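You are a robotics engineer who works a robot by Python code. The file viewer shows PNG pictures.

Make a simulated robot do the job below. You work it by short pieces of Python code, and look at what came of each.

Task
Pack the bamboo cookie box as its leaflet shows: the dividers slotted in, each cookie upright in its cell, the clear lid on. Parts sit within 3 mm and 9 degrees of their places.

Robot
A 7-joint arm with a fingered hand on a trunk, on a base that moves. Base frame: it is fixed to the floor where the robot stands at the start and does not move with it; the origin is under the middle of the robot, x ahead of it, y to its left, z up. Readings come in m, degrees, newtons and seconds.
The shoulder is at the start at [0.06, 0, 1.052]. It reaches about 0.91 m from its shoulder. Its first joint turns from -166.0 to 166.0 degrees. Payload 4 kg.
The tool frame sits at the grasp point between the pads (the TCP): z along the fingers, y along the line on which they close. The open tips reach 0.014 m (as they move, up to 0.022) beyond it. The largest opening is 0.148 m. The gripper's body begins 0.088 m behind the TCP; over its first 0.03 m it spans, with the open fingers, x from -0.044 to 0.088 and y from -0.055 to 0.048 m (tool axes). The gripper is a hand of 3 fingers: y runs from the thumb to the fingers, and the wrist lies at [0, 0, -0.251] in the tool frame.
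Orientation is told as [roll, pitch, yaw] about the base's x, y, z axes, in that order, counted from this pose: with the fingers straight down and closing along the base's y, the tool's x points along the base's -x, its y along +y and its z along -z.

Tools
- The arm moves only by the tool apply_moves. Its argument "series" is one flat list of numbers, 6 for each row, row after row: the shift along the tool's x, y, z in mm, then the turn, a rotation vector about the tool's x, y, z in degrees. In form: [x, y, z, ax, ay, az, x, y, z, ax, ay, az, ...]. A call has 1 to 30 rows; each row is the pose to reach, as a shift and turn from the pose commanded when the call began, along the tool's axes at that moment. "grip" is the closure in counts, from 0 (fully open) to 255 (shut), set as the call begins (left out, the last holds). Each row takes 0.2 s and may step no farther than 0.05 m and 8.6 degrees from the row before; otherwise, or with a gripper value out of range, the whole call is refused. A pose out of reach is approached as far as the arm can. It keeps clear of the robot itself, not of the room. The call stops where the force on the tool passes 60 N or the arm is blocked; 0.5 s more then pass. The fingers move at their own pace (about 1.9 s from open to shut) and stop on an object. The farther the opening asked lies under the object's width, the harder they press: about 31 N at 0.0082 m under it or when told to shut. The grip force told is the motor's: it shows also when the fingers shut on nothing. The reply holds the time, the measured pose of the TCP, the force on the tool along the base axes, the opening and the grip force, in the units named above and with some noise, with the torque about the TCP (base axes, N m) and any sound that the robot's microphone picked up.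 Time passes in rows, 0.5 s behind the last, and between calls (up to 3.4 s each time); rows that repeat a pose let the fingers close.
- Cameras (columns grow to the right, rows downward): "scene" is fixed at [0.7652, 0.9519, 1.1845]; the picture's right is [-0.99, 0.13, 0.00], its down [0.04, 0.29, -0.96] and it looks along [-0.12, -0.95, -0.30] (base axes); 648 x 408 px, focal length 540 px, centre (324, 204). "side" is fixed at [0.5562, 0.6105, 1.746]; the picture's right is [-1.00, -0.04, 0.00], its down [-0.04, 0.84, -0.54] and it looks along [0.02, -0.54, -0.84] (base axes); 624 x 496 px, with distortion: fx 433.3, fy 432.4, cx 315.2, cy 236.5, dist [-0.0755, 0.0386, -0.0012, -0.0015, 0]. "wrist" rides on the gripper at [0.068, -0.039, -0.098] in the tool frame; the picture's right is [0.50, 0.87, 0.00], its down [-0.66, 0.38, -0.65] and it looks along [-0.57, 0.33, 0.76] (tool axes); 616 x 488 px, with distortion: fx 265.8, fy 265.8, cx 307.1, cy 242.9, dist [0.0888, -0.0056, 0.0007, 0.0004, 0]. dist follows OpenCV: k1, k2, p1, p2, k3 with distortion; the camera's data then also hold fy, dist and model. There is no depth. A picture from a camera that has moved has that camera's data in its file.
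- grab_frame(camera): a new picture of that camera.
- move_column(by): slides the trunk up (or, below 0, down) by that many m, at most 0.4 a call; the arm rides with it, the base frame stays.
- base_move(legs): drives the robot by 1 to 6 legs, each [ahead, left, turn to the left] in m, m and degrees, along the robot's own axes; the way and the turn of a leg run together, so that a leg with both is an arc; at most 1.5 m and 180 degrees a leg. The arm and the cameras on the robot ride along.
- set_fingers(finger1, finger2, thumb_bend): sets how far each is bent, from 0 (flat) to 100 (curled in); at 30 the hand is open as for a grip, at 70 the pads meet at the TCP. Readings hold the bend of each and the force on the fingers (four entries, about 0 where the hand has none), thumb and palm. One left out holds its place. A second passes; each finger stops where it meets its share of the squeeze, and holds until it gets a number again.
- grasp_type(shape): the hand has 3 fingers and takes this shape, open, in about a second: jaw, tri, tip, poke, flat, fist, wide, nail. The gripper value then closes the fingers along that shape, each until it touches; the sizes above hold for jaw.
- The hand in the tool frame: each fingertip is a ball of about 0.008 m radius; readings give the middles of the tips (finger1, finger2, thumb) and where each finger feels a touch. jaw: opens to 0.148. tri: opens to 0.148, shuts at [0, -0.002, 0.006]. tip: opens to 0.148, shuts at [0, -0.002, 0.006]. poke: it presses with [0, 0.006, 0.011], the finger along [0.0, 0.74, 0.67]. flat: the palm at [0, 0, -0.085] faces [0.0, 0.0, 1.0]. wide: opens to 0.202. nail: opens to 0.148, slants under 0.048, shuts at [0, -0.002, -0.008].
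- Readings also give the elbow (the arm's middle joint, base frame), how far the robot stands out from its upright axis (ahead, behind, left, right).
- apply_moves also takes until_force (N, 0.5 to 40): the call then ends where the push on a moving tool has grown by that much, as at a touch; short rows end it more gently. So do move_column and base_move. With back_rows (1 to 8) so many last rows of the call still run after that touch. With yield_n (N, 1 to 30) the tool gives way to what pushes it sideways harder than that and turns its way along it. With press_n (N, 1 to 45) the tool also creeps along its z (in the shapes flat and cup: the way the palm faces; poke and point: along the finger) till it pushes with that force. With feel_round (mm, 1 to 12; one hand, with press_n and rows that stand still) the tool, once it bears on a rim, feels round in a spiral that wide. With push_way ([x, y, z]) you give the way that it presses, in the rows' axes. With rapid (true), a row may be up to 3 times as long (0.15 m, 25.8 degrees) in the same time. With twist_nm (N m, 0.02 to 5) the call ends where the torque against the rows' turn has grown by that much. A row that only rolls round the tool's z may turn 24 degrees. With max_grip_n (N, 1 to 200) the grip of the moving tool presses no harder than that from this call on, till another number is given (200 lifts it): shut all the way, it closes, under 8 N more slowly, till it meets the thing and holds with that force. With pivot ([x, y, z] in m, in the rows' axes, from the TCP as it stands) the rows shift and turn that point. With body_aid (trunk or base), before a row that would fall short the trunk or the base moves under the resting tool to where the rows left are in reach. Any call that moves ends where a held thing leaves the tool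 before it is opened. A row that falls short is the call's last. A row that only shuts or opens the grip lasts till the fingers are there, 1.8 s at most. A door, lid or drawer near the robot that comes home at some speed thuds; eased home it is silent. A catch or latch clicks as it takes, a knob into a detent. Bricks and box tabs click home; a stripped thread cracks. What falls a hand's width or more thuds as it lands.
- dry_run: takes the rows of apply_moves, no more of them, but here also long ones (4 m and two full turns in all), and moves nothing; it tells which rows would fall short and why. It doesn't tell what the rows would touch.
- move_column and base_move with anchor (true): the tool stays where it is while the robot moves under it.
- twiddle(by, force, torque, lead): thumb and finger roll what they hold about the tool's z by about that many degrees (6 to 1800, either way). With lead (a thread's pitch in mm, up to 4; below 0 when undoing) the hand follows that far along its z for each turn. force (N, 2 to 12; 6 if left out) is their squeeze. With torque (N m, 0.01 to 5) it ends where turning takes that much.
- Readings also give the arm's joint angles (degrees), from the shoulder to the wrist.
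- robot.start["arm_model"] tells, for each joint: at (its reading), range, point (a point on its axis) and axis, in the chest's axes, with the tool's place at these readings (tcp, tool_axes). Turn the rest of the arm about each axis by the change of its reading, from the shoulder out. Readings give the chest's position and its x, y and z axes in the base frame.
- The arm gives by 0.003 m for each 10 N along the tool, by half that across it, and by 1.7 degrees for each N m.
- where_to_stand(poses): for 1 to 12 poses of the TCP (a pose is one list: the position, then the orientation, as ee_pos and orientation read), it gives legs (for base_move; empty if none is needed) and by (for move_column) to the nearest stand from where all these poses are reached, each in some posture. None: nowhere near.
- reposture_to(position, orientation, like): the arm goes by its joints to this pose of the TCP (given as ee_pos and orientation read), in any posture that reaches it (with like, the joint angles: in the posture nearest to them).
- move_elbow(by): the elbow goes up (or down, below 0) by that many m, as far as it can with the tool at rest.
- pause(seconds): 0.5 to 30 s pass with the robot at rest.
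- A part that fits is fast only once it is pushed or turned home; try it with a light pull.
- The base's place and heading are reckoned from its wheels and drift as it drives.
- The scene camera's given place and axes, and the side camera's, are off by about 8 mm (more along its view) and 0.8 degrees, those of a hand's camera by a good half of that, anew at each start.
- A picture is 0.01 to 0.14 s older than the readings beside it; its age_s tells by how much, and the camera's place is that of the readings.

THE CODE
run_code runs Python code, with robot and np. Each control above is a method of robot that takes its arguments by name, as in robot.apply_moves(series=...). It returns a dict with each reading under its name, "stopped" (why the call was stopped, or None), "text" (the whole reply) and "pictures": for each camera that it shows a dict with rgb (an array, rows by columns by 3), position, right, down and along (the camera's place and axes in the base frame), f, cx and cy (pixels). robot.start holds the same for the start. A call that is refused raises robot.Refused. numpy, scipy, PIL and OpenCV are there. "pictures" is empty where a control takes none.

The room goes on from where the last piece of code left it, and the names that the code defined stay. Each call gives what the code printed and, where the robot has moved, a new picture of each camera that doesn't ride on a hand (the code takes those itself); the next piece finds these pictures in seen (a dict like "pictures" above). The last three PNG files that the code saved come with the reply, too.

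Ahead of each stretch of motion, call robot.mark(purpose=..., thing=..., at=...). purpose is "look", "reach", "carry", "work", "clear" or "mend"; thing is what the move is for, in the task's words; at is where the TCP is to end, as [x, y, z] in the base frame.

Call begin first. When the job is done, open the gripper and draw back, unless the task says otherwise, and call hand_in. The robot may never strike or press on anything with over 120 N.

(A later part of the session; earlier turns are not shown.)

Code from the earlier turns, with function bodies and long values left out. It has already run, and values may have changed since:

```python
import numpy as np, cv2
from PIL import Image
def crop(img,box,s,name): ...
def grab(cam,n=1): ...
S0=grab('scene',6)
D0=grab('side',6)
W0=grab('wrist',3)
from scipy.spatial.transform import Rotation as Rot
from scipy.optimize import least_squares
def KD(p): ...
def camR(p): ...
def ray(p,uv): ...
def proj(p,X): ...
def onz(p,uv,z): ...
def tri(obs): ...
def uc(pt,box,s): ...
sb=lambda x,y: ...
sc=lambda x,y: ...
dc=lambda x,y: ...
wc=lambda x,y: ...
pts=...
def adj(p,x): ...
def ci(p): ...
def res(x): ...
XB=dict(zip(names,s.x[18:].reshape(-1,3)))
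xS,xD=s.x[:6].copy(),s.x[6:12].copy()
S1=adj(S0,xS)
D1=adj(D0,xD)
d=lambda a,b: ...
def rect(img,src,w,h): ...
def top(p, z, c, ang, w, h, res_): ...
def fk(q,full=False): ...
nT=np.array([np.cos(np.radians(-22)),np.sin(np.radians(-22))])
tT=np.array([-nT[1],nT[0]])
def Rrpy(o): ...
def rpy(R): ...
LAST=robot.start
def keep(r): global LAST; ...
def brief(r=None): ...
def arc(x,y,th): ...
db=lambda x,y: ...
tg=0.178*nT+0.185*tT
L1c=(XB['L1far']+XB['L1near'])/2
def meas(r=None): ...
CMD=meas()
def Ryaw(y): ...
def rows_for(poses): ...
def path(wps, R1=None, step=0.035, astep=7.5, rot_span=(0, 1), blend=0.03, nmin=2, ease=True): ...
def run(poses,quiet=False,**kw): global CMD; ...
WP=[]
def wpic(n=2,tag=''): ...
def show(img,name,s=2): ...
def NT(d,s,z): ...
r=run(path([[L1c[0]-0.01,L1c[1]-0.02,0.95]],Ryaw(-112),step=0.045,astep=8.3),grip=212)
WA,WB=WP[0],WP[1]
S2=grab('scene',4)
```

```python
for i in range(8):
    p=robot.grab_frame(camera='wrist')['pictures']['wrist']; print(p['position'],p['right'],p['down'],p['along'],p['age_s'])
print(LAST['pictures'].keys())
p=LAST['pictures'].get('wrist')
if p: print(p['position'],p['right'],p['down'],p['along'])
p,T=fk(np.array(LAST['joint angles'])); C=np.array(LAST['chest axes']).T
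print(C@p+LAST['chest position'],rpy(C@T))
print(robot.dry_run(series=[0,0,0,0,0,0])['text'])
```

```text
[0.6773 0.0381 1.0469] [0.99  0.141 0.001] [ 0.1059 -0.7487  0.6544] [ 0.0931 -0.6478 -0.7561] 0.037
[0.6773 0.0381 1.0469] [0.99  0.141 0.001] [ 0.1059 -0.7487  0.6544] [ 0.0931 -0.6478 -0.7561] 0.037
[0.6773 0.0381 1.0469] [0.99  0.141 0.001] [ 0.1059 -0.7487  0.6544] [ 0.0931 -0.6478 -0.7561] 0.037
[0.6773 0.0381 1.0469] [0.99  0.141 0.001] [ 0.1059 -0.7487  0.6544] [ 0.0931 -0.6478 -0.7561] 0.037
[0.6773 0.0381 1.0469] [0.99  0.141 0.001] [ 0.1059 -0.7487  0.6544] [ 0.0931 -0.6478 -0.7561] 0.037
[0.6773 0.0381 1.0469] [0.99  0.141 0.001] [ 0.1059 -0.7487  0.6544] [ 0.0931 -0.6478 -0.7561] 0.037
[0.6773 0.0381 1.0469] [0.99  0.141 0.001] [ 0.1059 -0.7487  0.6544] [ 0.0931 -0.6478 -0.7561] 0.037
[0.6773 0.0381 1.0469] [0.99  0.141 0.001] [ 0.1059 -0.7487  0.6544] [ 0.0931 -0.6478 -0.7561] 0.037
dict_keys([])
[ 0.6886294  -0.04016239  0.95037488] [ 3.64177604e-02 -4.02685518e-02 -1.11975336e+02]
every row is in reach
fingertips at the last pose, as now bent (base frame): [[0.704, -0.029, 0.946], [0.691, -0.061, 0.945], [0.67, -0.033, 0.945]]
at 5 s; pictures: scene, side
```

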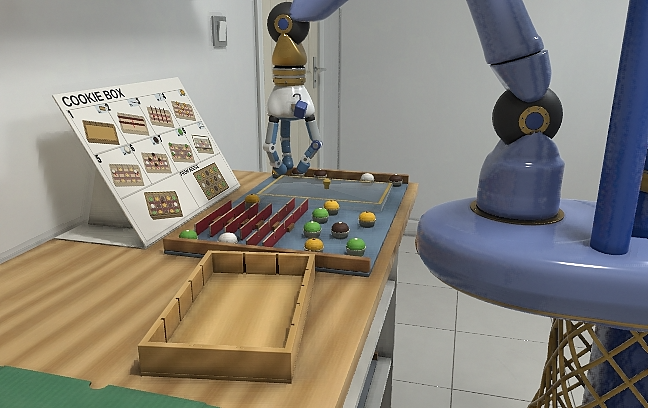

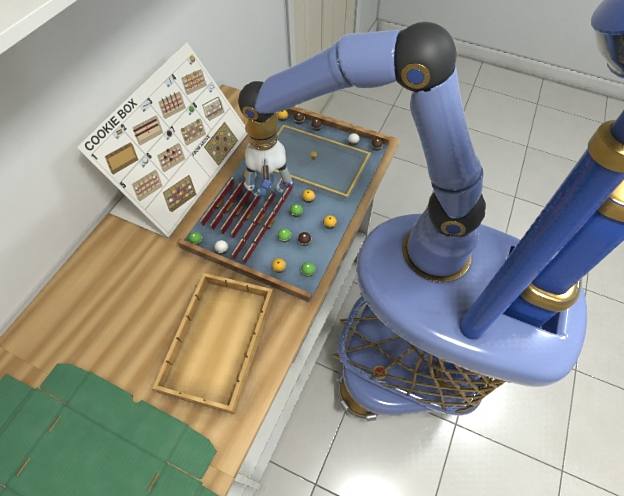

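```python
a1=robot.grab_frame(camera='wrist')['pictures']['wrist']['rgb'];a2=robot.grab_frame(camera='wrist')['pictures']['wrist']['rgb'];print('same frames',np.abs(a1.astype(int)-a2).mean())
al=np.radians(40.84);c30,s30=np.cos(np.radians(30)),.5
MR=np.array([[s30,c30,0],[-np.cos(al)*c30,np.cos(al)*s30,-np.sin(al)],[-np.sin(al)*c30,np.sin(al)*s30,np.cos(al)]]).T
MP=np.array([0.068,-0.03926,-0.098])
def toolcam(p):
    R=camR(p)@MR.T; return p['position']-R@MP,R
for p in (W0,WA,WB):
    t,R=toolcam(p); print(np.round(t,4),np.round(rpy(R),2))
def wadj(p,x):
    q=dict(p); Rn=camR(p); R=Rn@Rot.from_rotvec(x[3:6]).as_matrix()
    q['position']=p['position']+Rn@x[:3]; q['right'],q['down'],q['along']=R[:,0],R[:,1],R[:,2]; return q
wa=lambda x,y:uc((x,y),(130,50),4)
wb=lambda x,y:uc((x,y),(220,0),4)
def blob(p,uv,dark=False,rad=3.5):
    g=p['rgb'].astype(float); g=(-g[...,0] if dark else g[...,2])
    u,v=uv
    for it in range(4):
        R_=int(rad)+2; x0,y0=int(round(u)),int(round(v))
        yy,xx=np.mgrid[y0-R_:y0+R_+1,x0-R_:x0+R_+1]; w=g[yy,xx]; m=(xx-u)**2+(yy-v)**2<=rad**2
        lo=np.percentile(w[m],40); w=np.clip(w-lo,0,None)*m; u,v=(w*xx).sum()/w.sum(),(w*yy).sum()/w.sum()
    return (u,v)
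OB={k:[(('S' if p is S0 else 'D' if p is D0 else 'W0'),uv) for p,uv in v] for k,v in pts.items() if k not in('tabc','trayc')}
def add(k,c,uv): OB.setdefault(k,[]).append((c,tuple(uv)))
for k,xy in dict(y1=(1105,654),y2=(855,751),y3=(1291,901),y4=(653,986),y5=(97,846)).items(): add(k,0,blob(WA,wa(*xy),True,2.5))
for k,xy in dict(b1=(1176,790),b2=(288,131),b3=(141,653),b4=(99,758),g1=(1396,787),g2=(1107,872),g3=(951,815),g4=(998,1140)).items(): add(k,0,blob(WA,wa(*xy),False,4 if k=='b2' else 3))
for k,xy in dict(lid1=(929,510),lid2=(583,953),lid3=(456,229),lid4=(223,829),L1far=(749,819),L1near=(1193,1005),L2far=(714,860),L2near=(1149,1035),S1far=(772,938),S1near=(1028,1035)).items(): add(k,0,wa(*xy))
add('y1',1,blob(WB,wc(131,153),True,7));add('y4',1,blob(WB,wb(563,1102),True,3.5))
add('g2',1,blob(WB,wb(165,75),False,9));add('g3',1,blob(WB,wb(23,624),False,6))
for k,xy in dict(b2=(93,653),b3=(421,718),b4=(497,737)).items(): add(k,1,blob(WB,wc(*xy),False,3.5))
for k,xy in dict(lid2=(496,1158),L2far=(236,1011),L1far=(129,966),S1near=(1109,138),S1far=(463,919),S2near=(1242,262),S2far=(565,969),S3near=(1362,372),S3far=(662,1016)).items(): add(k,1,wb(*xy))
add('lid1',1,wc(112,360));add('lid3',1,wc(113,601));add('lid4',1,wc(557,706))
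add('lid4','D',dc(574,141));add('y5','D',dc(570,85));add('b3','D',dc(707,124));add('b4','D',dc(637,98))
add('b3','S',sb(852,73));add('b4','S',sb(741,64));add('y5','S',sb(642,61))
for k,(a,b) in dict(S2far=((537,239),(447,381)),S2near=((378,362),(326,561)),S3near=((300,354),(285,542)),S3far=((472,232),(407,367)),S4near=((226,347),(245,527)),S4far=((404,228),(368,355))).items():
    add(k,'S',sb(*a));add(k,'D',dc(*b))
for k in OB: OB[k]=[o for o in OB[k] if o[0]!='W0']
s9=lambda x,y:uc((x,y),(240,80),9)
GROUPS=[['boxFL','boxFR','boxNL','boxNR'],['lid1','lid2','lid3','lid4'],['y1','y2','y3','y4','y5'],['b1','b2','b3','b4','g1','g2','g3','g4'],['L1far','L1near','L2far','L2near','S1far','S1near','S2far','S2near','S3far','S3near','S4far','S4near']]
KNOWN=[]  # (camera, point in base, pixel, sigma)
tB,RB=toolcam(WB); tp=WB['tips']
KNOWN+=[('S',tB+RB@tp[0],s9(383,808),.6),('S',tB+RB@tp[1],s9(440,762),.6),('S',tB+RB@tp[2],s9(556,798),.6)]
KNOWN+=[(1,tB+RB@tp[1],wb(348,1028),1.5),(1,tB+RB@tp[0],wb(522,812),2.5)]
xW=np.zeros(6); dP={}
def BA(verbose=True):
    global xS,xD,xW,XB,S1,D1,dP
    ks=list(OB); wi=sorted({c for k in ks for c,_ in OB[k] if isinstance(c,int)})
    def cams(x):
        C={'S':adj(S0,x[:6]),'D':adj(D0,x[6:12])}
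        for j,i in enumerate(wi): C[i]=wadj(adj(WP[i],x[18+6*j:24+6*j]),x[12:18])
        return C
    n0=18+6*len(wi)
    x0=np.r_[xS,xD,xW,np.zeros(6*len(wi))]; C=cams(x0)
    X0=np.array([tri([(C[c],uv) for c,uv in OB[k]])[0] for k in ks])
    by={}
    for j,k in enumerate(ks):
        for c,uv in OB[k]: by.setdefault(c,[]).append((j,uv))
    def res(x):
        C=cams(x); X=x[n0:].reshape(-1,3); r=[]
        for c,l in by.items(): r+=list(((proj(C[c],X[[j for j,_ in l]])-np.array([u for _,u in l]))/0.4).ravel())
        for c,P_,uv,sg in KNOWN: r+=list((proj(C[c],P_)[0]-uv)/sg)
        for i,(sp,sa) in enumerate([(.010,.7),(.010,.7),(.003,.35)]): r+=list(x[6*i:6*i+3]/sp)+list(x[6*i+3:6*i+6]/np.radians(sa))
        for j in range(len(wi)): r+=list(x[18+6*j:21+6*j]/0.0003)+list(x[21+6*j:24+6*j]/np.radians(0.05))
        for g in GROUPS:
            z=X[[ks.index(k) for k in g],2]; r+=list((z-z.mean())/0.0003)
        return np.array(r)
    s=least_squares(res,np.r_[x0,X0.ravel()],loss='soft_l1',x_scale=0.001)
    xS,xD,xW=s.x[:6].copy(),s.x[6:12].copy(),s.x[12:18].copy(); XB=dict(zip(ks,s.x[n0:].reshape(-1,3))); S1=adj(S0,xS);D1=adj(D0,xD)
    C=cams(s.x)
    print('cost',s.cost,len(s.fun)); print(np.round(s.x[:n0].reshape(-1,6)*[1000,1000,1000,57.3,57.3,57.3],2))
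    cov=np.linalg.inv(s.jac.T@s.jac); print('sd W',np.round(np.sqrt(np.diag(cov))[12:18]*[1000,1000,1000,57.3,57.3,57.3],2))
    if verbose:
        for k in ks: print(k,np.round(XB[k],4),[(c,np.round(proj(C[c],XB[k])[0]-uv,1).tolist()) for c,uv in OB[k] if np.abs(proj(C[c],XB[k])[0]-uv).max()>0.6])
    for c,P_,uv,sg in KNOWN: print('known',c,np.round(proj(C[c],P_)[0]-uv,1))
BA()
```

```text
same frames 1.4264257770917608
[ 0.2705 -0.2101  1.0904] [-0.09 -0.05  0.1 ]
[ 0.4091 -0.189   1.0896] [-6.000e-02 -2.000e-02 -2.202e+01]
[ 0.6885 -0.0397  0.9489] [ 7.0000e-02 -0.0000e+00 -1.1189e+02]
cost 55.64160010114145 291
[[-1.069e+01  3.720e+00 -2.000e+00  2.100e-01  1.800e-01  0.000e+00]
 [-4.360e+00  8.800e-01 -3.300e-01 -5.000e-02 -1.100e-01 -7.000e-02]
 [-3.000e-01  1.810e+00  1.960e+00 -1.900e-01  2.000e-02  2.400e-01]
 [ 1.000e-02  2.000e-02 -0.000e+00  2.000e-02  0.000e+00  2.000e-02]
 [-2.000e-02 -1.000e-02 -0.000e+00 -1.000e-02  1.000e-02 -2.000e-02]]
sd W [0.77 0.87 1.5  0.09 0.12 0.15]
boxFL [0.8331 0.149  0.8569] [('S', [0.1, 0.9])]
boxFR [0.6678 0.1827 0.8568] []
boxNL [0.8895 0.415  0.8567] []
boxNR [0.7235 0.4495 0.8567] [('D', [-2.0, 0.0])]
lid1 [ 0.4978 -0.0995  0.8452] []
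lid2 [ 0.7547 -0.2044  0.8451] []
lid3 [ 0.4322 -0.2608  0.8451] [(0, [-0.8, 0.5])]
knob [ 0.5937 -0.229   0.8676] []
y1 [ 0.5432 -0.0208  0.855 ] []
y2 [ 0.6012 -0.1028  0.8552] []
y3 [0.662  0.1124 0.8553] [(0, [0.0, -3.8])]
y4 [ 0.764  -0.1678  0.8552] [(0, [0.3, -4.3])]
b1 [0.6044 0.0332 0.8548] []
b2 [ 0.4123 -0.301   0.8548] []
g1 [0.5909 0.1183 0.8549] []
g2 [0.6546 0.0242 0.8549] []
g3 [ 0.6301 -0.0538  0.8549] []
g4 [0.8757 0.043  0.8549] []
L1far [ 0.6482 -0.1387  0.8502] []
L1near [0.7459 0.1038 0.8502] []
L2far [ 0.6753 -0.1503  0.8501] []
L2near [0.7736 0.093  0.85  ] []
S1far [ 0.7257 -0.114   0.85  ] []
S1near [0.785  0.0329 0.8501] [(0, [0.2, 0.6])]
y5 [ 0.6962 -0.4139  0.8552] []
b3 [ 0.5904 -0.3755  0.8549] []
b4 [ 0.6448 -0.4017  0.855 ] []
lid4 [ 0.6892 -0.3653  0.8451] []
S2near [0.8128 0.0217 0.8501] []
S2far [ 0.7535 -0.1256  0.85  ] []
S3near [0.8406 0.0102 0.8501] []
S3far [ 0.7816 -0.1374  0.8501] []
S4near [ 0.8683 -0.0014  0.8501] []
S4far [ 0.8095 -0.1456  0.8501] []
known S [ 0.1 -0.8]
known S [0.1 0.6]
known S [-0.7 -0.4]
known 1 [ 0.3 -4.9]
known 1 [-3.   1.8]
at 5 s; pictures: none, as the robot has not moved
```

```python
OB['y3']=[o for o in OB['y3'] if o[0]!=0]+[(0,wa(1291,901))]
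OB['y4']=[o for o in OB['y4'] if o[0]!=0]+[(0,wa(653,986))]
def WC(p): return wadj(p,xW)
def sph(p,c,r,n=60):
    v=c-p['position']; d=np.linalg.norm(v); v/=d
    a=np.cross(v,[0.3,0.2,1]);a/=np.linalg.norm(a);b=np.cross(v,a)
    t=np.linspace(0,2*np.pi,n)[:,None]
    return proj(p,c-v*r*r/d+r*np.sqrt(1-r*r/d/d)*(np.cos(t)*a+np.sin(t)*b))
def view(p,box,s,name,polys=(),dots=(),col=(255,0,255)):
    x0,y0,x1,y1=[int(v) for v in box]; x0=max(x0,0);y0=max(y0,0)
    c=cv2.resize(p['rgb'][y0:y1,x0:x1],None,fx=s,fy=s,interpolation=cv2.INTER_CUBIC)
    f=lambda uv:np.clip(((np.array(uv).reshape(-1,2)-[x0,y0]+.5)*s-.5)*16,-1e7,1e7).astype(np.int32)
    for pl in polys: cv2.polylines(c,[f(pl)],False,col,1,cv2.LINE_AA,4)
    for d_ in dots:
        for q in f(d_): cv2.circle(c,(int(q[0]),int(q[1])),32,(0,255,255),-1,cv2.LINE_AA,4)
    if name: Image.fromarray(c).save(name)
    return c
p=WC(WB)
view(p,(210,160,420,310),6,'a.png',[sph(p,tB+RB@t,0.008) for t in tp])
p=WC(WA);tA,RA=toolcam(WA)
view(p,(0,60,616,380),2.5,'b.png',[sph(p,tA+RA@t,0.008) for t in WA['tips']])
```

```text
at 5 s; pictures: a.png, b.png
```

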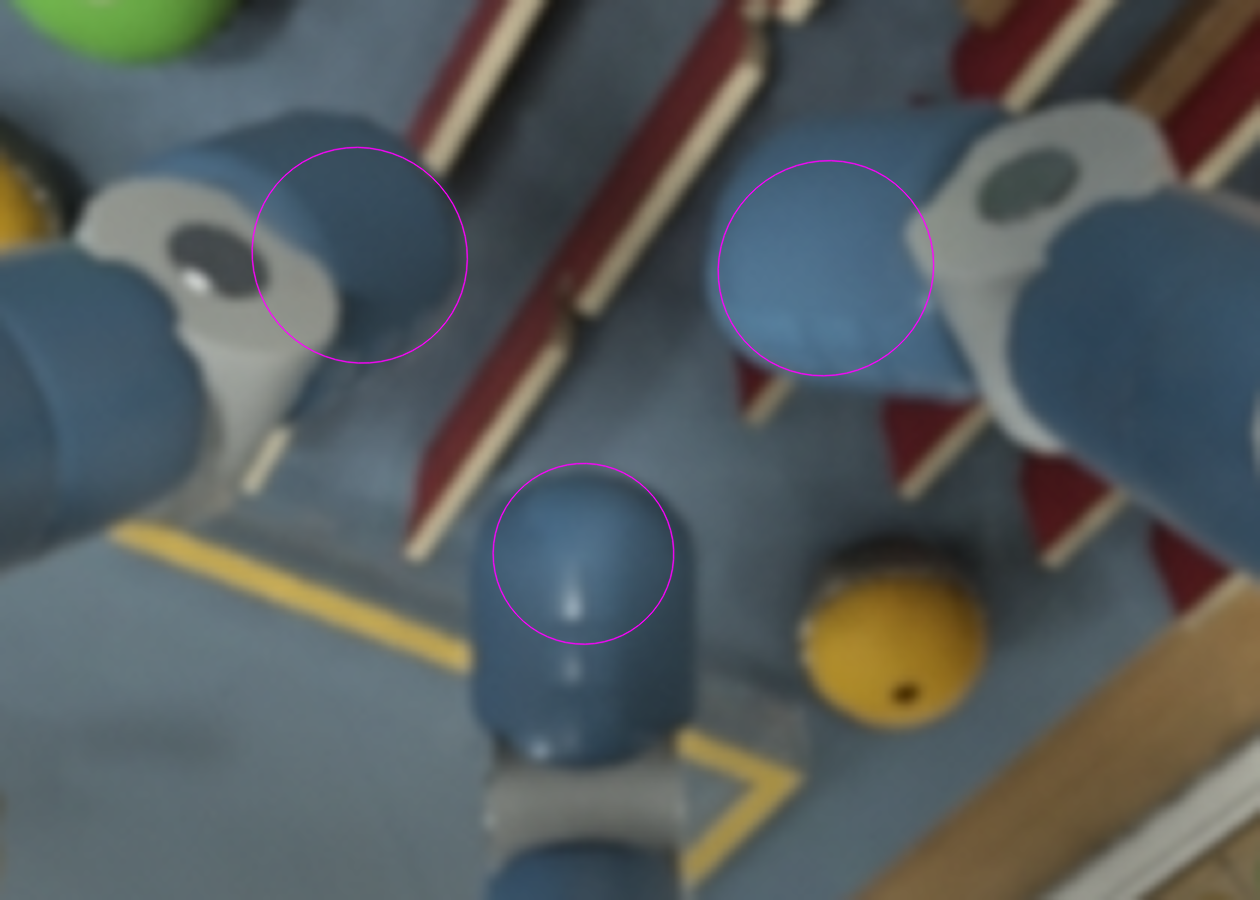

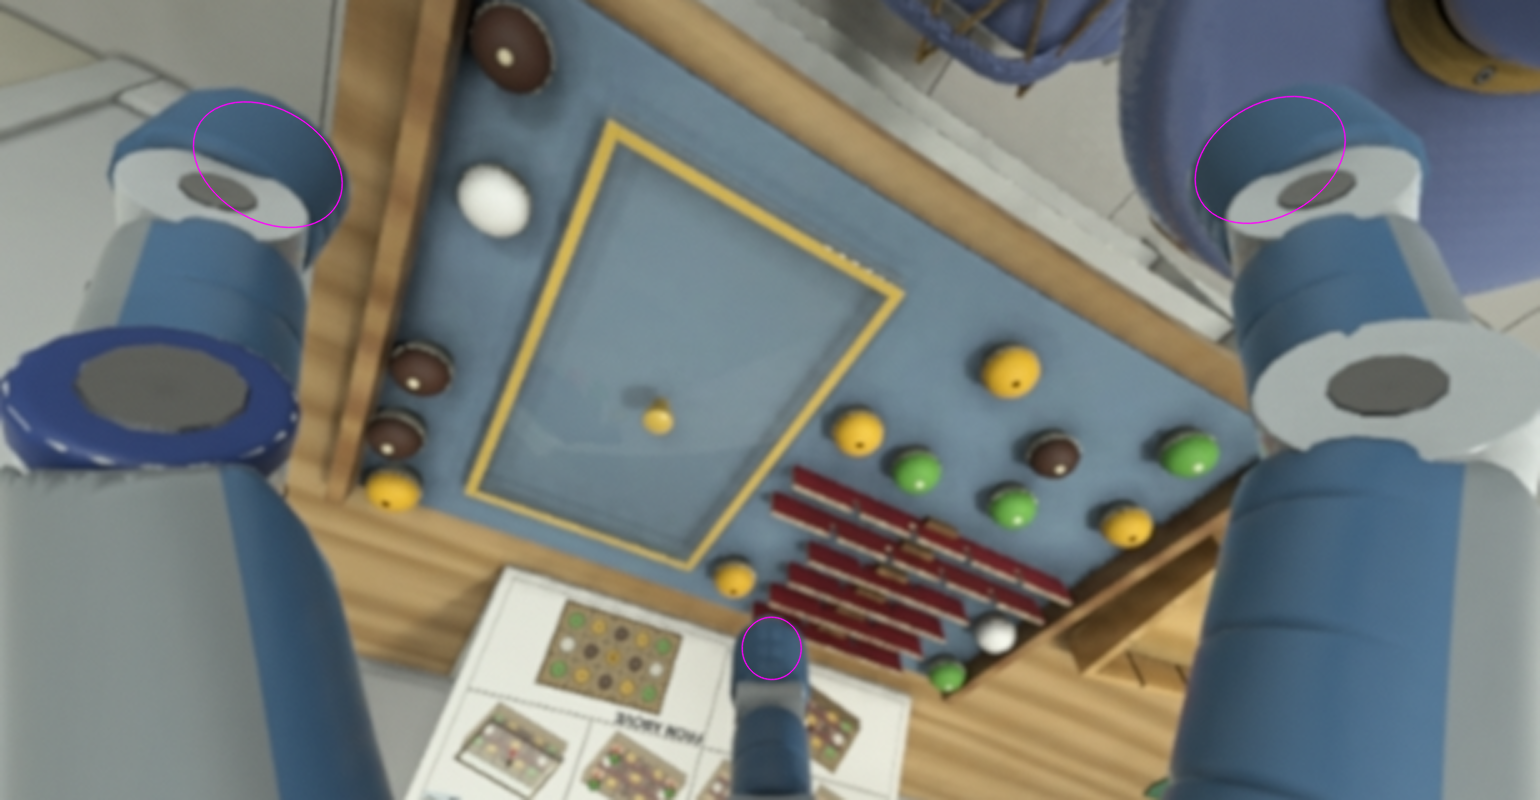

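```python
KNOWN=KNOWN[:3]
BA(False)
p=WC(WB)
for k in ['L1','L2','S1','S2','S3','S4']:
    a,b=XB[k+'far'],XB[k+'near']; print(k,np.round((a+b)/2,4),np.linalg.norm(b-a).round(4),np.degrees(np.arctan2(*(b-a)[[1,0]])).round(2),round((a+b)[:2]@nT/2,4),round((a+b)[:2]@tT/2,4))
L1c=(XB['L1far']+XB['L1near'])/2
def grid(img,res_,stepm=0.01):
    h,w=img.shape[:2]; n=stepm/res_
    img=img.copy()
    for i in range(-60,61):
        x=int(round(w/2+i*n)); y=int(round(h/2+i*n))
        if 0<=x<w: cv2.line(img,(x,0),(x,14 if i%5 else 30),(255,255,0),1); 
        if 0<=y<h: cv2.line(img,(0,y),(14 if i%5 else 30,y),(255,255,0),1)
    cv2.drawMarker(img,(w//2,h//2),(0,255,255),cv2.MARKER_CROSS,14,1)
    return img
Image.fromarray(grid(top(p,L1c[2],L1c[:2],-112,0.28,0.2,0.0002),0.0002)).save('a.png')
def plane_view(p,c,ex,ey,w,h,res_):
    nu,nv=int(round(w/res_)),int(round(h/res_))
    u,v=np.meshgrid((np.arange(nu)-nu/2)*res_,(nv/2-np.arange(nv))*res_)
    X=np.array(c)+u.reshape(-1,1)*np.array(ex)+v.reshape(-1,1)*np.array(ey)
    uv=proj(p,X).astype(np.float32)
    return cv2.remap(p['rgb'],uv[:,0].reshape(nv,nu),uv[:,1].reshape(nv,nu),cv2.INTER_CUBIC)
ims=[]
for k in ['S1','S3']:
    c=(XB[k+'far']+XB[k+'near'])/2-np.r_[nT*0.0015,0]
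    ims.append(grid(plane_view(p,c,np.r_[-tT,0],[0,0,1],0.2,0.08,0.00015),0.00015))
Image.fromarray(np.vstack(ims)).save('b.png')
```

```text
cost 33.79784361866983 287
[[-9.75  3.12 -1.42  0.21  0.15 -0.05]
 [-4.17  0.42 -0.15 -0.04 -0.15 -0.12]
 [ 0.01  2.2   1.62 -0.21 -0.02  0.31]
 [ 0.01  0.    0.01  0.02 -0.    0.02]
 [-0.   -0.01 -0.01 -0.    0.02 -0.02]]
sd W [0.96 0.94 1.47 0.09 0.13 0.16]
known S [ 0.2 -0.5]
known S [0.2 0.9]
known S [-0.6 -0.1]
L1 [ 0.6973 -0.0175  0.8509] 0.2613 68.0 0.6531 0.245
L2 [ 0.7247 -0.0287  0.8508] 0.2623 67.93 0.6827 0.2448
S1 [ 0.7556 -0.0407  0.8508] 0.1583 67.94 0.7158 0.2453
S2 [ 0.7834 -0.0522  0.8508] 0.1587 68.03 0.7459 0.2451
S3 [ 0.8113 -0.0639  0.8508] 0.1589 68.13 0.7761 0.2447
S4 [ 0.8391 -0.0737  0.8508] 0.1555 67.76 0.8056 0.2459
at 5 s; pictures: a.png, b.png
```

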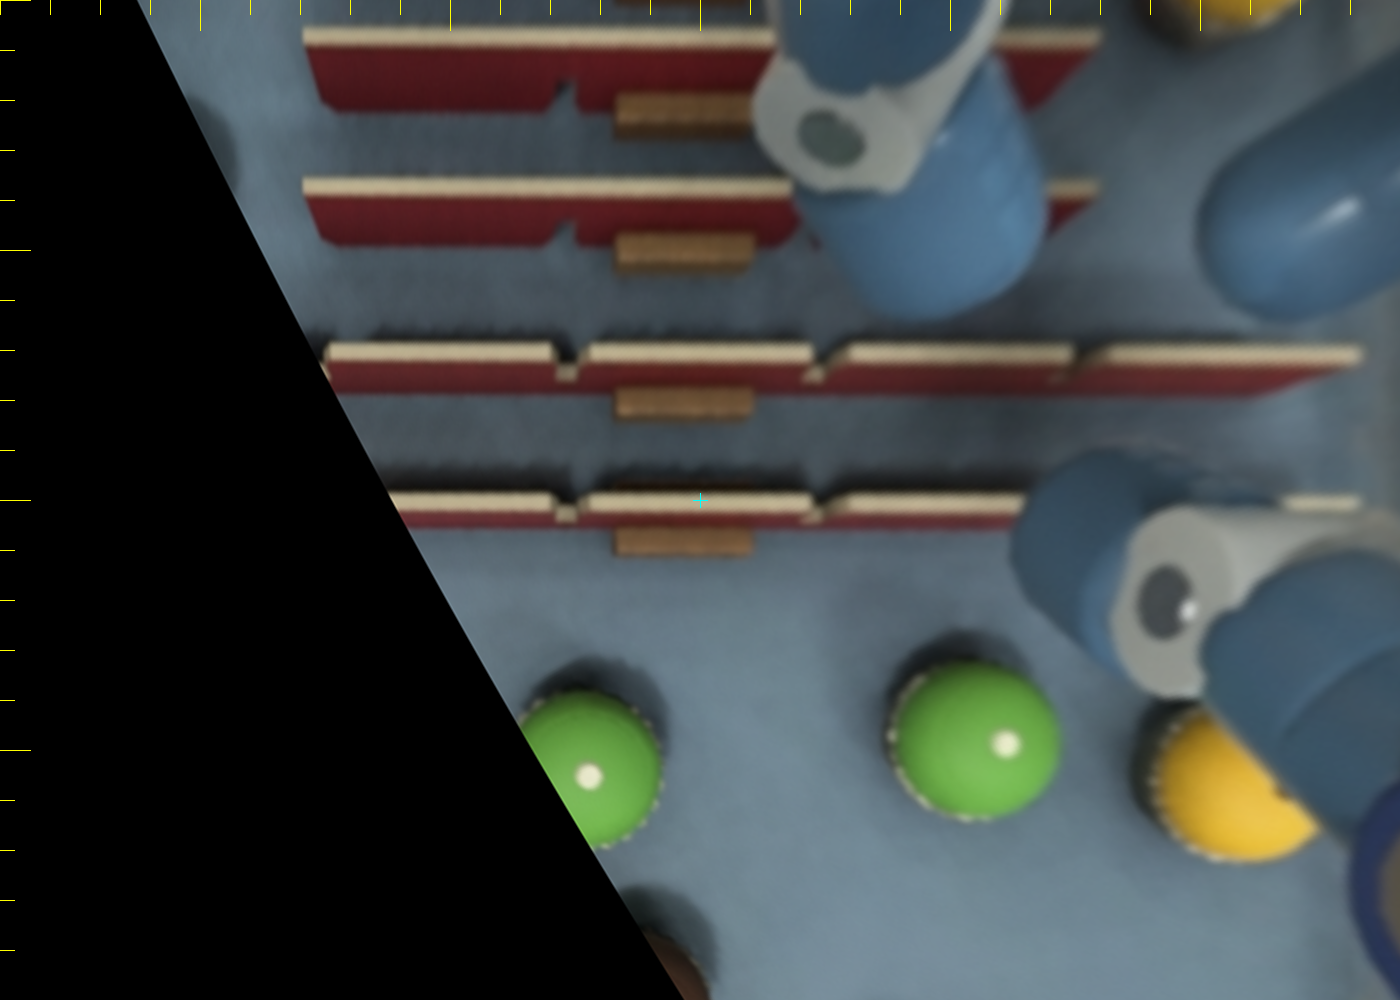

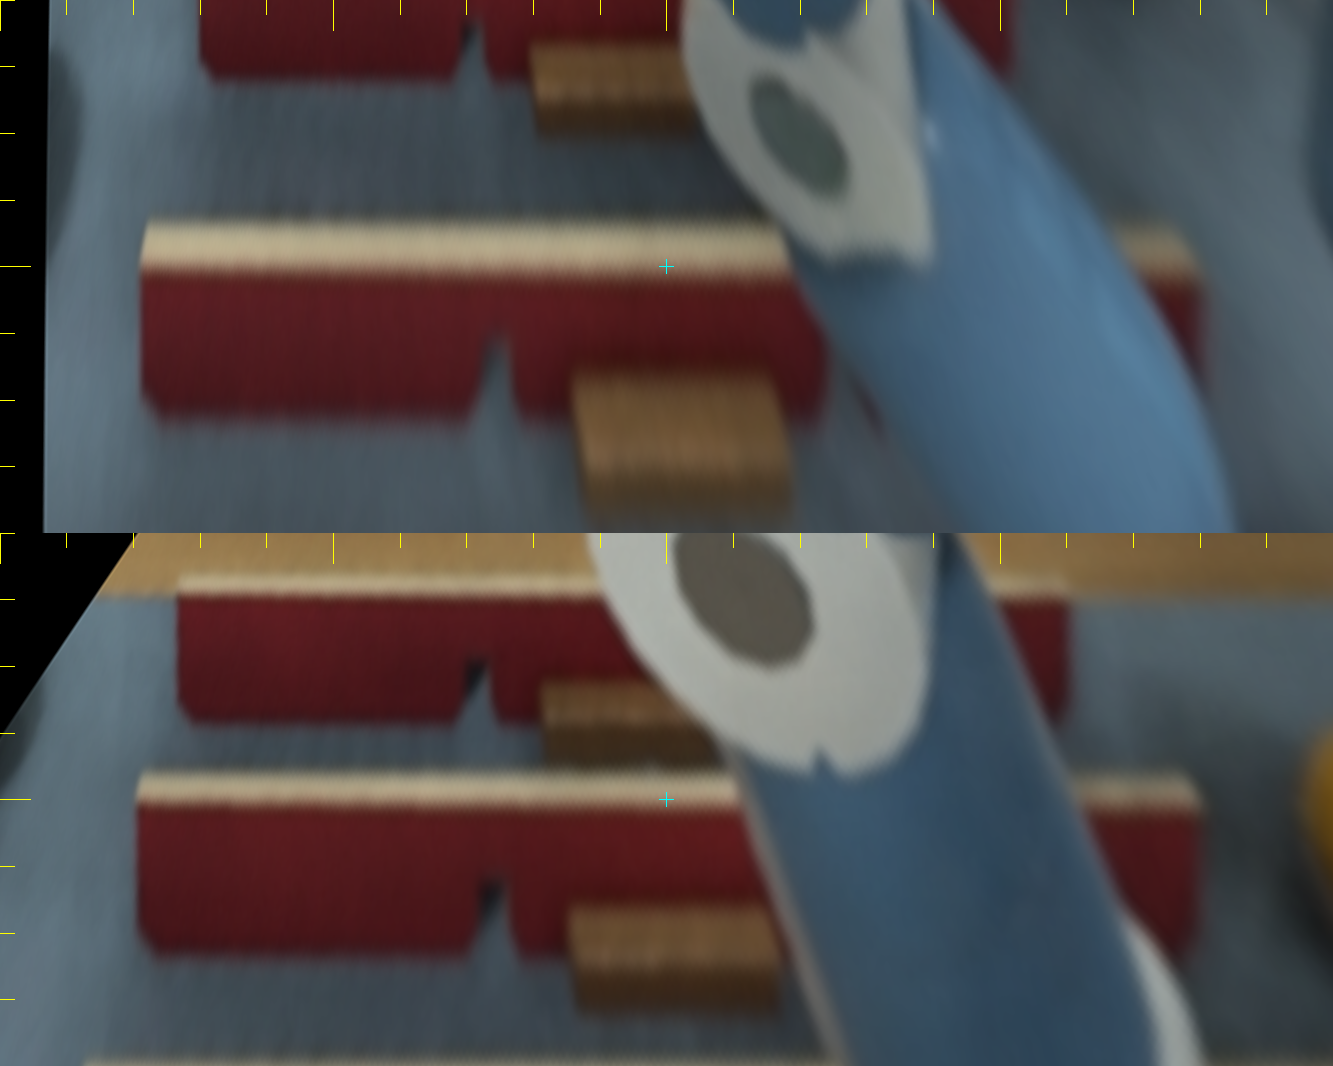

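```python
def sync(p,g=0.5,say=True):
    global CMD
    t,R=toolcam(p); d=t-CMD[0]; w=Rot.from_matrix(R@CMD[1].T).as_rotvec()
    if say: print('  cam tool',np.round(t,4),np.round(rpy(R),2),'minus cmd',np.round(d*1000,1),np.round(np.degrees(w),2))
    CMD=(CMD[0]+g*d,Rot.from_rotvec(g*w).as_matrix()@CMD[1])
sync(WB,0.8)
n3=np.r_[nT,0];t3=np.r_[tT,0]
G=L1c+n3*(0.0032-0.0006); G[2]=0.8505
robot.mark(purpose='reach',thing='long divider',at=G.tolist())
run(path([G+[0,0,0.045],G+[0,0,0.022]],Ryaw(-112),step=0.025))
W=wpic(3,'L1near'); sync(W)
show(W['rgb'],'a.png')
Image.fromarray(grid(top(WC(W),L1c[2],L1c[:2],-112,0.28,0.16,0.0002),0.0002)).save('b.png')
```

```text
cam tool [ 0.6885 -0.0397  0.9489] [ 7.0000e-02 -0.0000e+00 -1.1189e+02] minus cmd [-0.2  0.4 -1.1] [-0.03 -0.06  0.11]
t 6.9 pos [0.6987, -0.0192, 0.8726] ori [-0.2, -0.1, -112.2] F [0.5, -0.1, 1.2] M [0.02, -0.01, -0.02] w 0.0251 gf 0.1 stop None
  | ["joints allow a turn about the tool's z of: [220.0, -230.0]"]
  cam tool [ 0.6998 -0.0182  0.8727] [  -0.17   -0.12 -112.31] minus cmd [0.  0.3 0.2] [-0.05  0.2  -0.31]
at 7 s; pictures: scene, side, a.png, b.png
```

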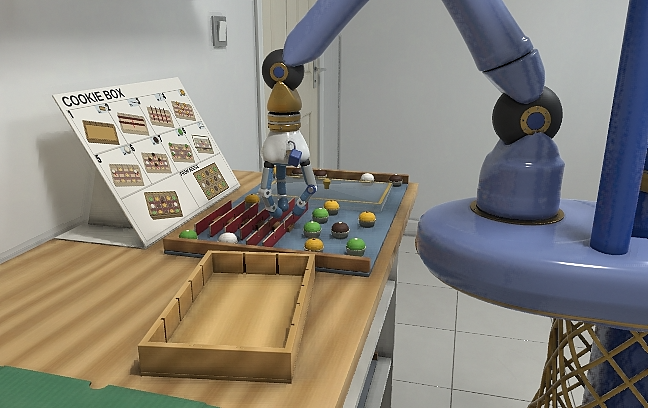

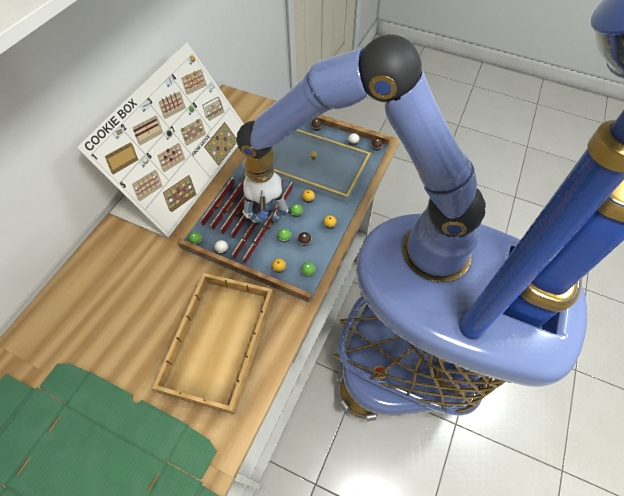

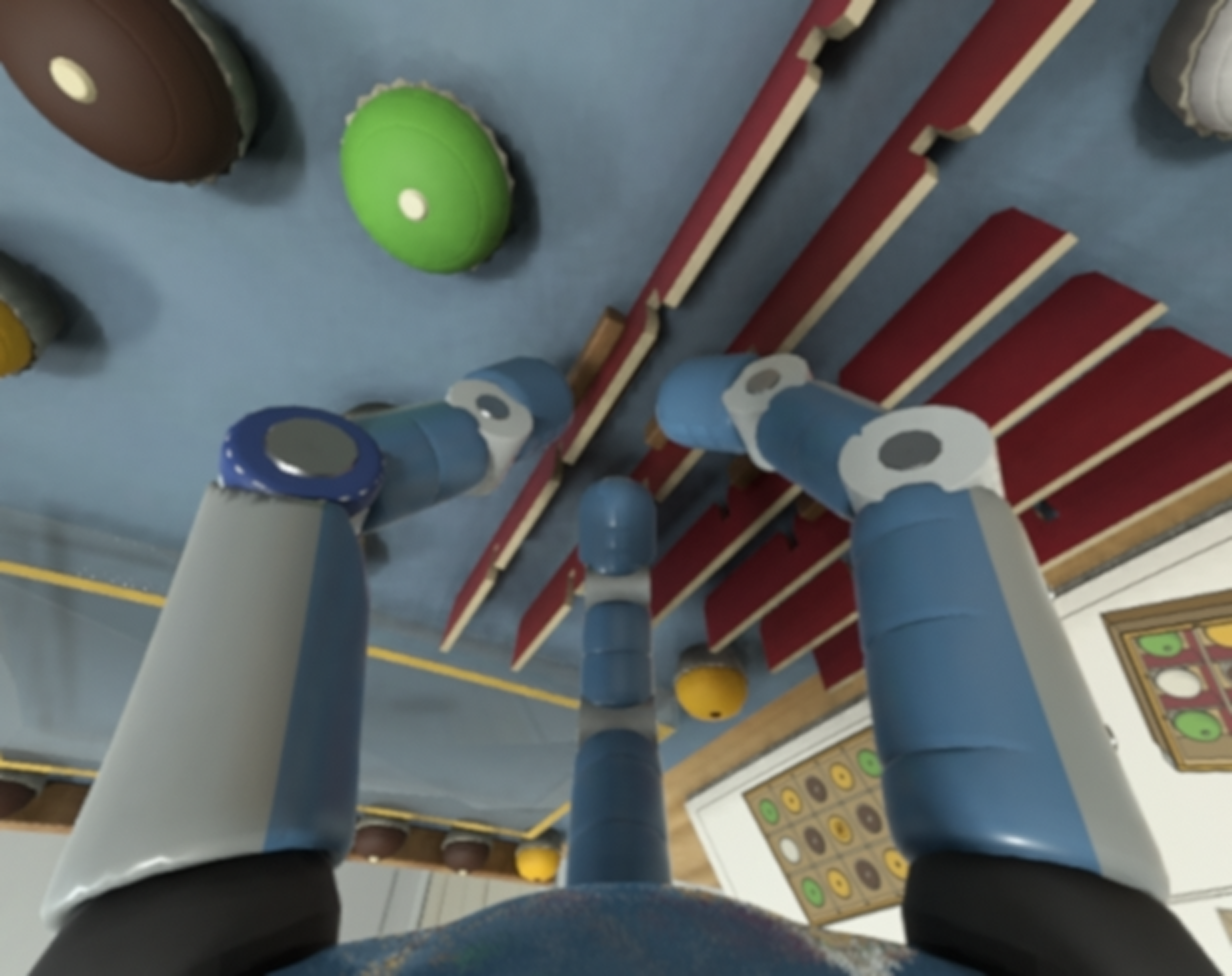

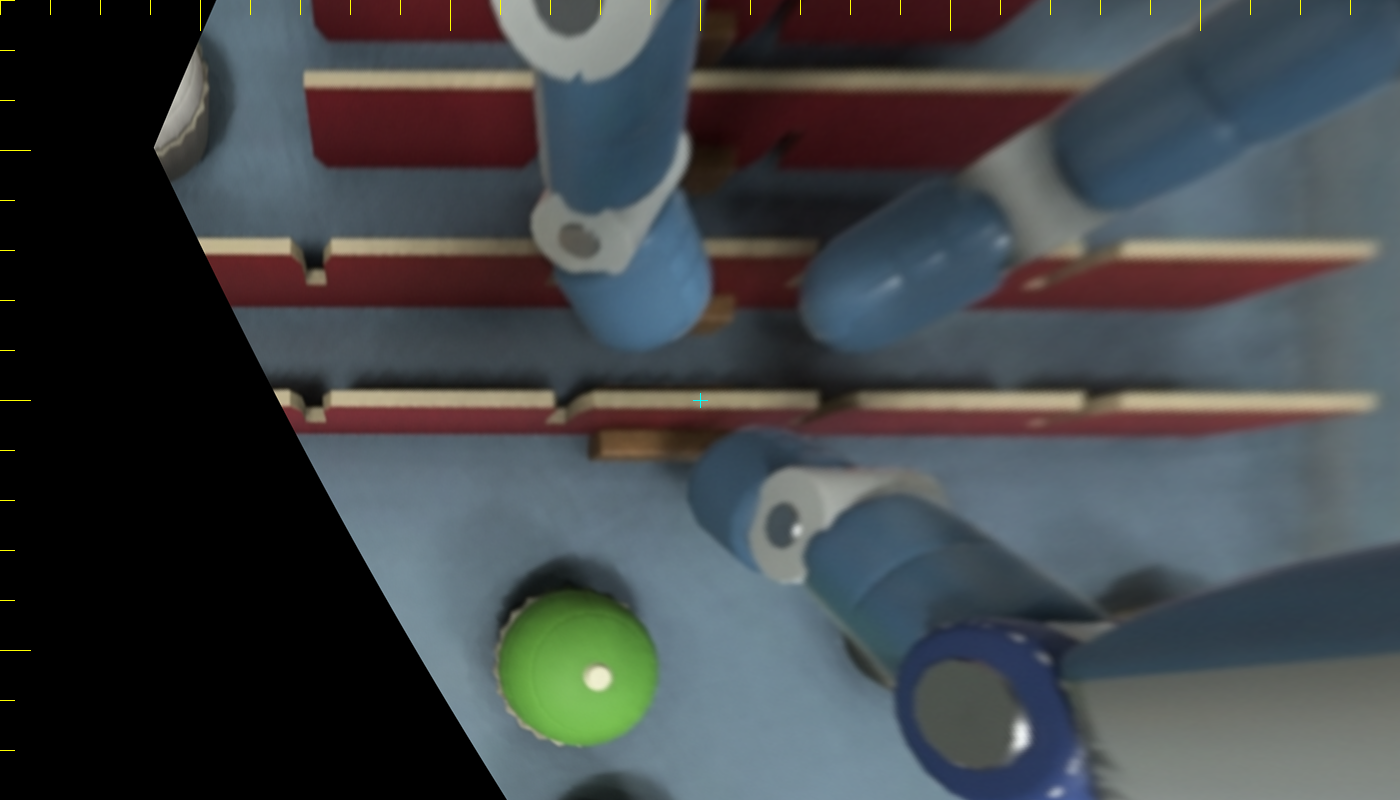

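```python
def o2px(p,z,c,ang,nu,nv,res_,u,v):
    ex=np.array([np.cos(np.radians(ang)),np.sin(np.radians(ang))]); ey=np.array([-ex[1],ex[0]])
    X=np.r_[np.array(c[:2])+(u-nu/2)*res_*ex+(nv/2-v)*res_*ey,z]
    return proj(p,X)[0]
pb,pc=WC(WP[1]),WC(WP[2])
f1=lambda u,v:o2px(pb,L1c[2],L1c,-112,1400,1000,0.0002,u,v)
f2=lambda u,v:o2px(pc,L1c[2],L1c,-112,1400,800,0.0002,u,v)
for k,a,b in [('L1s2',(570.5,502),(573.5,399)),('L1s3',(831,503),(839,400)),('L2s1r',(329,351),(329,246)),('L2s3l',(812,353),(818,248)),('L2s4r',(1111,354),(1120,250))]:
    add(k,1,f1(*a));add(k,2,f2(*b));GROUPS[4].append(k)
add('L1far',2,f2(1378,402));add('L2far',2,f2(1377,251));add('S1near',2,f2(304,78))
W=WP[2]
add('g2',2,blob(W,wc(412,204),False,11));add('b1',2,blob(W,wc(72,80),False,16));add('y4',2,blob(W,wc(714,714),True,4))
add('b3',2,blob(W,wc(373,858),False,3.5));add('lid4',2,wc(530,838))
add('S2near',2,wc(1164,307));add('S2far',2,wc(712,651));add('S3far',2,wc(773,670))
BA()
```

```text
cost 57.05081454572874 340
[[-8.32 -4.01 -3.04  0.21  0.14 -0.17]
 [-2.28 -4.29 -4.91 -0.04 -0.15 -0.24]
 [-0.32  2.75  3.8  -0.15 -0.04  0.38]
 [ 0.03  0.    0.01  0.03 -0.01 -0.  ]
 [ 0.12  0.06  0.43 -0.04  0.02 -0.08]
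 [-0.12 -0.06 -0.55  0.07  0.    0.07]]
sd W [0.94 0.92 1.56 0.08 0.13 0.16]
boxFL [0.8329 0.146  0.8578] [('S', [0.1, 0.9])]
boxFR [0.6687 0.18   0.8577] []
boxNL [0.8897 0.4101 0.8577] []
boxNR [0.7248 0.445  0.8576] [('D', [-2.0, 0.0])]
lid1 [ 0.4989 -0.0999  0.846 ] []
lid2 [ 0.7539 -0.2051  0.8459] []
lid3 [ 0.4332 -0.26    0.8459] [(0, [-0.6, 0.5])]
knob [ 0.5938 -0.2289  0.8683] []
y1 [ 0.5443 -0.0218  0.8557] []
y2 [ 0.6017 -0.1035  0.8559] []
y3 [0.6623 0.1087 0.8557] []
y4 [ 0.7636 -0.1694  0.8559] [(1, [0.2, 0.9]), (2, [-0.4, -1.0])]
b1 [0.6054 0.0317 0.8557] []
b2 [ 0.4133 -0.3001  0.8556] []
g1 [0.5921 0.1165 0.8558] []
g2 [0.6553 0.0226 0.8557] []
g3 [ 0.6306 -0.0549  0.8558] []
g4 [0.8749 0.0406 0.8558] []
L1far [ 0.6479 -0.1394  0.8514] [(2, [1.0, -0.4])]
L1near [0.7461 0.1015 0.8512] []
L2far [ 0.6748 -0.1509  0.8512] [('D', [0.6, -0.1])]
L2near [0.7736 0.0907 0.8511] []
S1far [ 0.7253 -0.1149  0.8511] []
S1near [0.7848 0.0307 0.8512] []
y5 [ 0.6952 -0.4131  0.8559] []
b3 [ 0.5902 -0.3746  0.8559] [(2, [-0.1, -1.8])]
b4 [ 0.644  -0.4007  0.8558] []
lid4 [ 0.6882 -0.3646  0.8458] []
S2near [0.8124 0.0193 0.8513] []
S2far [ 0.7527 -0.1267  0.8511] []
S3near [0.8399 0.008  0.8512] []
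S3far [ 0.7805 -0.1376  0.8511] [(1, [-0.0, -0.9]), (2, [0.0, 0.6])]
S4near [ 0.8674 -0.0036  0.8512] []
S4far [ 0.8085 -0.1466  0.8512] []
L1s2 [0.7065 0.0051 0.8511] []
L1s3 [ 0.6868 -0.0429  0.8512] []
L2s1r [0.7524 0.0383 0.8511] []
L2s3l [ 0.716  -0.0505  0.8511] []
L2s4r [ 0.6934 -0.1053  0.8511] []
known S [ 0.1 -0.5]
known S [0.1 1. ]
known S [-0.6 -0. ]
at 7 s; pictures: none, as the robot has not moved
```

```python
def symtips(p):
    t=p['tips']; r_=np.linalg.norm(t[:,:2],axis=1).mean(); z=t[:,2].mean()
    return np.array([[r_*c30,r_*.5,z],[-r_*c30,r_*.5,z],[0,-r_,z]])
def tipview(p,box,s,name,r_=0.008):
    t,R=toolcam(p); q=WC(p)
    return view(q,box,s,name,[sph(q,t+R@x,r_) for x in symtips(p)])
tipview(WP[2],(210,160,420,310),6,'a.png')
a=tipview(WP[0],(60,80,160,170),6,None);b=tipview(WP[0],(460,80,560,170),6,None);c=tipview(WP[0],(280,280,340,370),6,None)
Image.fromarray(np.hstack([a,c,b])).save('b.png')
```

```text
at 7 s; pictures: a.png, b.png
```

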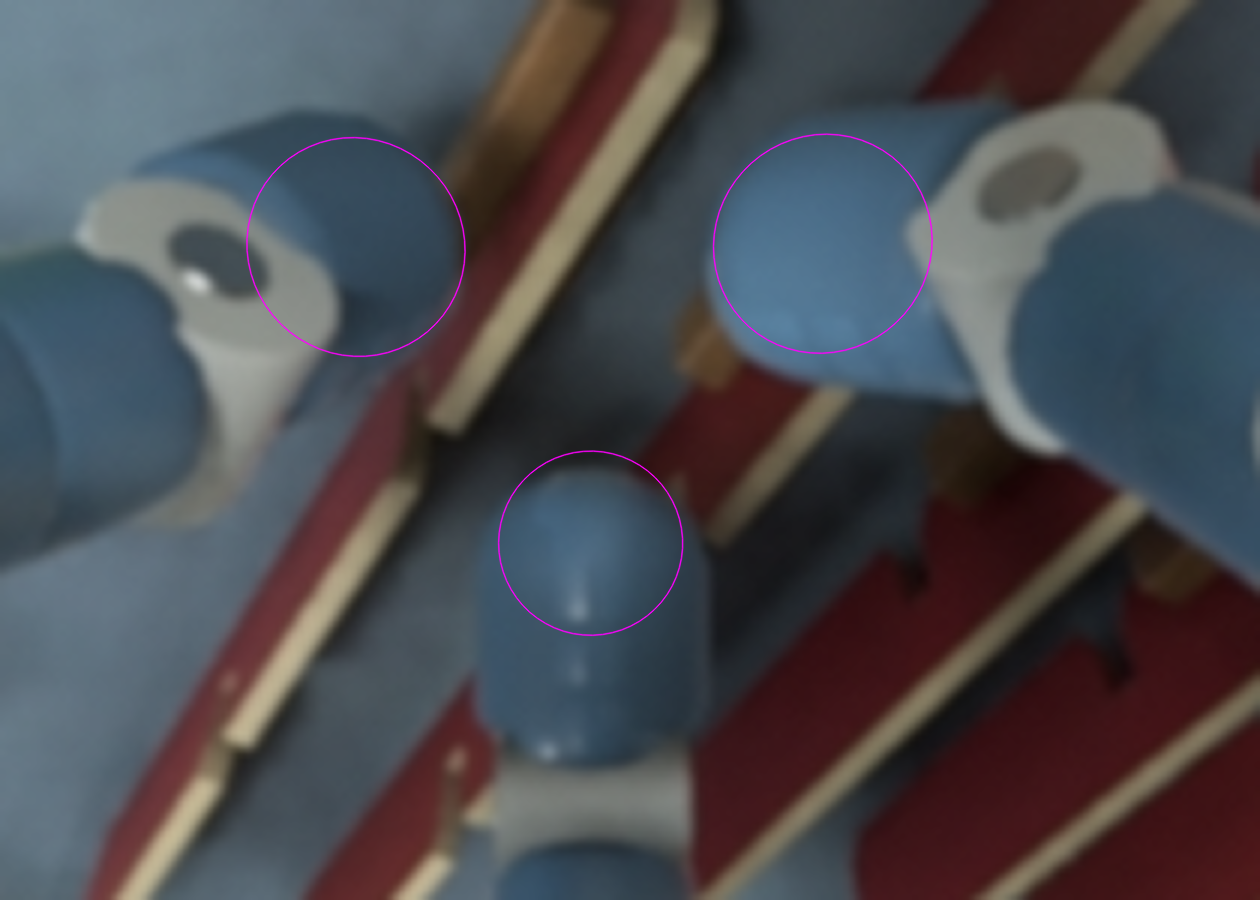

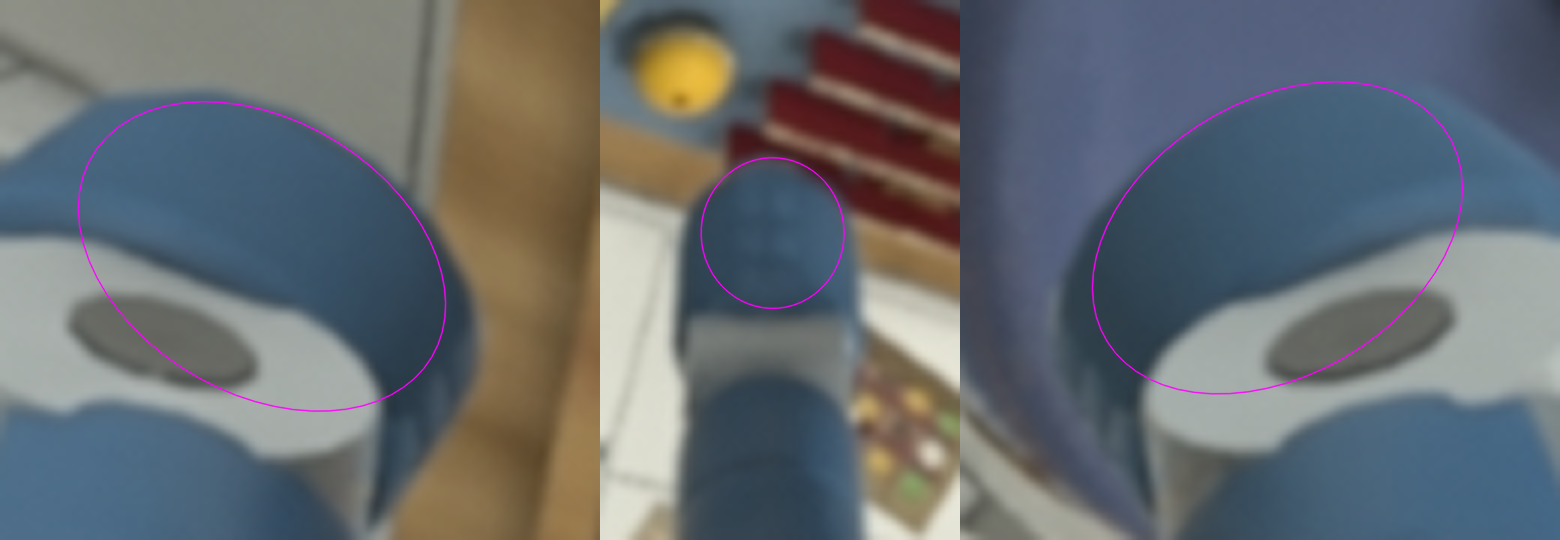

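```python
L1c=(XB['L1s2']+XB['L1s3'])/2
G=L1c+n3*0.0034; G[2]=0.8508
run(path([G],Ryaw(-112),step=0.012))
run([CMD],grip=255,max_grip_n=20)
print(LAST['text'])
W=wpic(3,'L1grip'); sync(W,0)
show(W['rgb'],'a.png')
```

```text
t 7.7 pos [0.6996, -0.0222, 0.8509] ori [-0.2, -0.1, -112.2] F [-1.1, -0.1, -0.1] M [-0.03, 0.01, 0.01] w 0.0251 gf 0.0 stop None
  | ["joints allow a turn about the tool's z of: [220.0, -230.0]"]
t 9.2 pos [0.6976, -0.024, 0.8505] ori [-0.3, -0.3, -112.4] F [-4.3, -3.4, -0.9] M [-0.05, 0.09, -0.03] w 0.0084 gf 20.3 stop None
  | ['mean force: [-0.96, -0.99, 0.22]', 'touch: [[0.0004, 0.0002, 0.0037], [-0.0094, 0.0056, 0.0133], [0.0006, -0.0082, 0.009]]', "joints allow a turn about the tool's z of: [220.0, -230.0]"]
time: 9.2
ee_pos: [0.6976, -0.024, 0.8505]
orientation: [-0.3, -0.3, -112.4]
force: [-4.3, -3.4, -0.9]
mean force: [-0.96, -0.99, 0.22]
moment: [-0.05, 0.09, -0.03]
gripper_width: 0.0084
finger_force: 20.3
shape: jaw
bend: [73.0, 68.0, 68.0]
finger forces: [9.2, 14.2, 0.1, 0.0, 16.2, 0.1]
fingertips: [[0.001, 0.0041, 0.0005], [-0.0093, 0.0068, 0.006], [-0.0001, -0.0097, 0.0047]]
touch: [[0.0004, 0.0002, 0.0037], [-0.0094, 0.0056, 0.0133], [0.0006, -0.0082, 0.009]]
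joint angles: [-9.4, 28.1, -2.3, 113.5, 1.3, 38.7, 6.8]
elbow: [0.4779, 0.0409, 1.3311]
joints allow a turn about the tool's z of: [220.0, -230.0]
trunk travel left (down, up): [-0.487, 0.103]
robot x, y, heading: [0.2367, 0.1062, -21.9]
stands out: [0.526, 0.307, 0.319, 0.324]
chest position: [0.2364, 0.1054, 1.0525]
chest axes: [[0.9273, -0.3744, 0.0], [0.3744, 0.9273, 0.0003], [-0.0001, -0.0003, 1.0]]
  cam tool [ 0.6988 -0.021   0.8506] [  -0.17   -0.3  -112.26] minus cmd [-1.  -0.8 -0.2] [-0.21  0.27 -0.26]
at 9 s; pictures: scene, side, a.png
```

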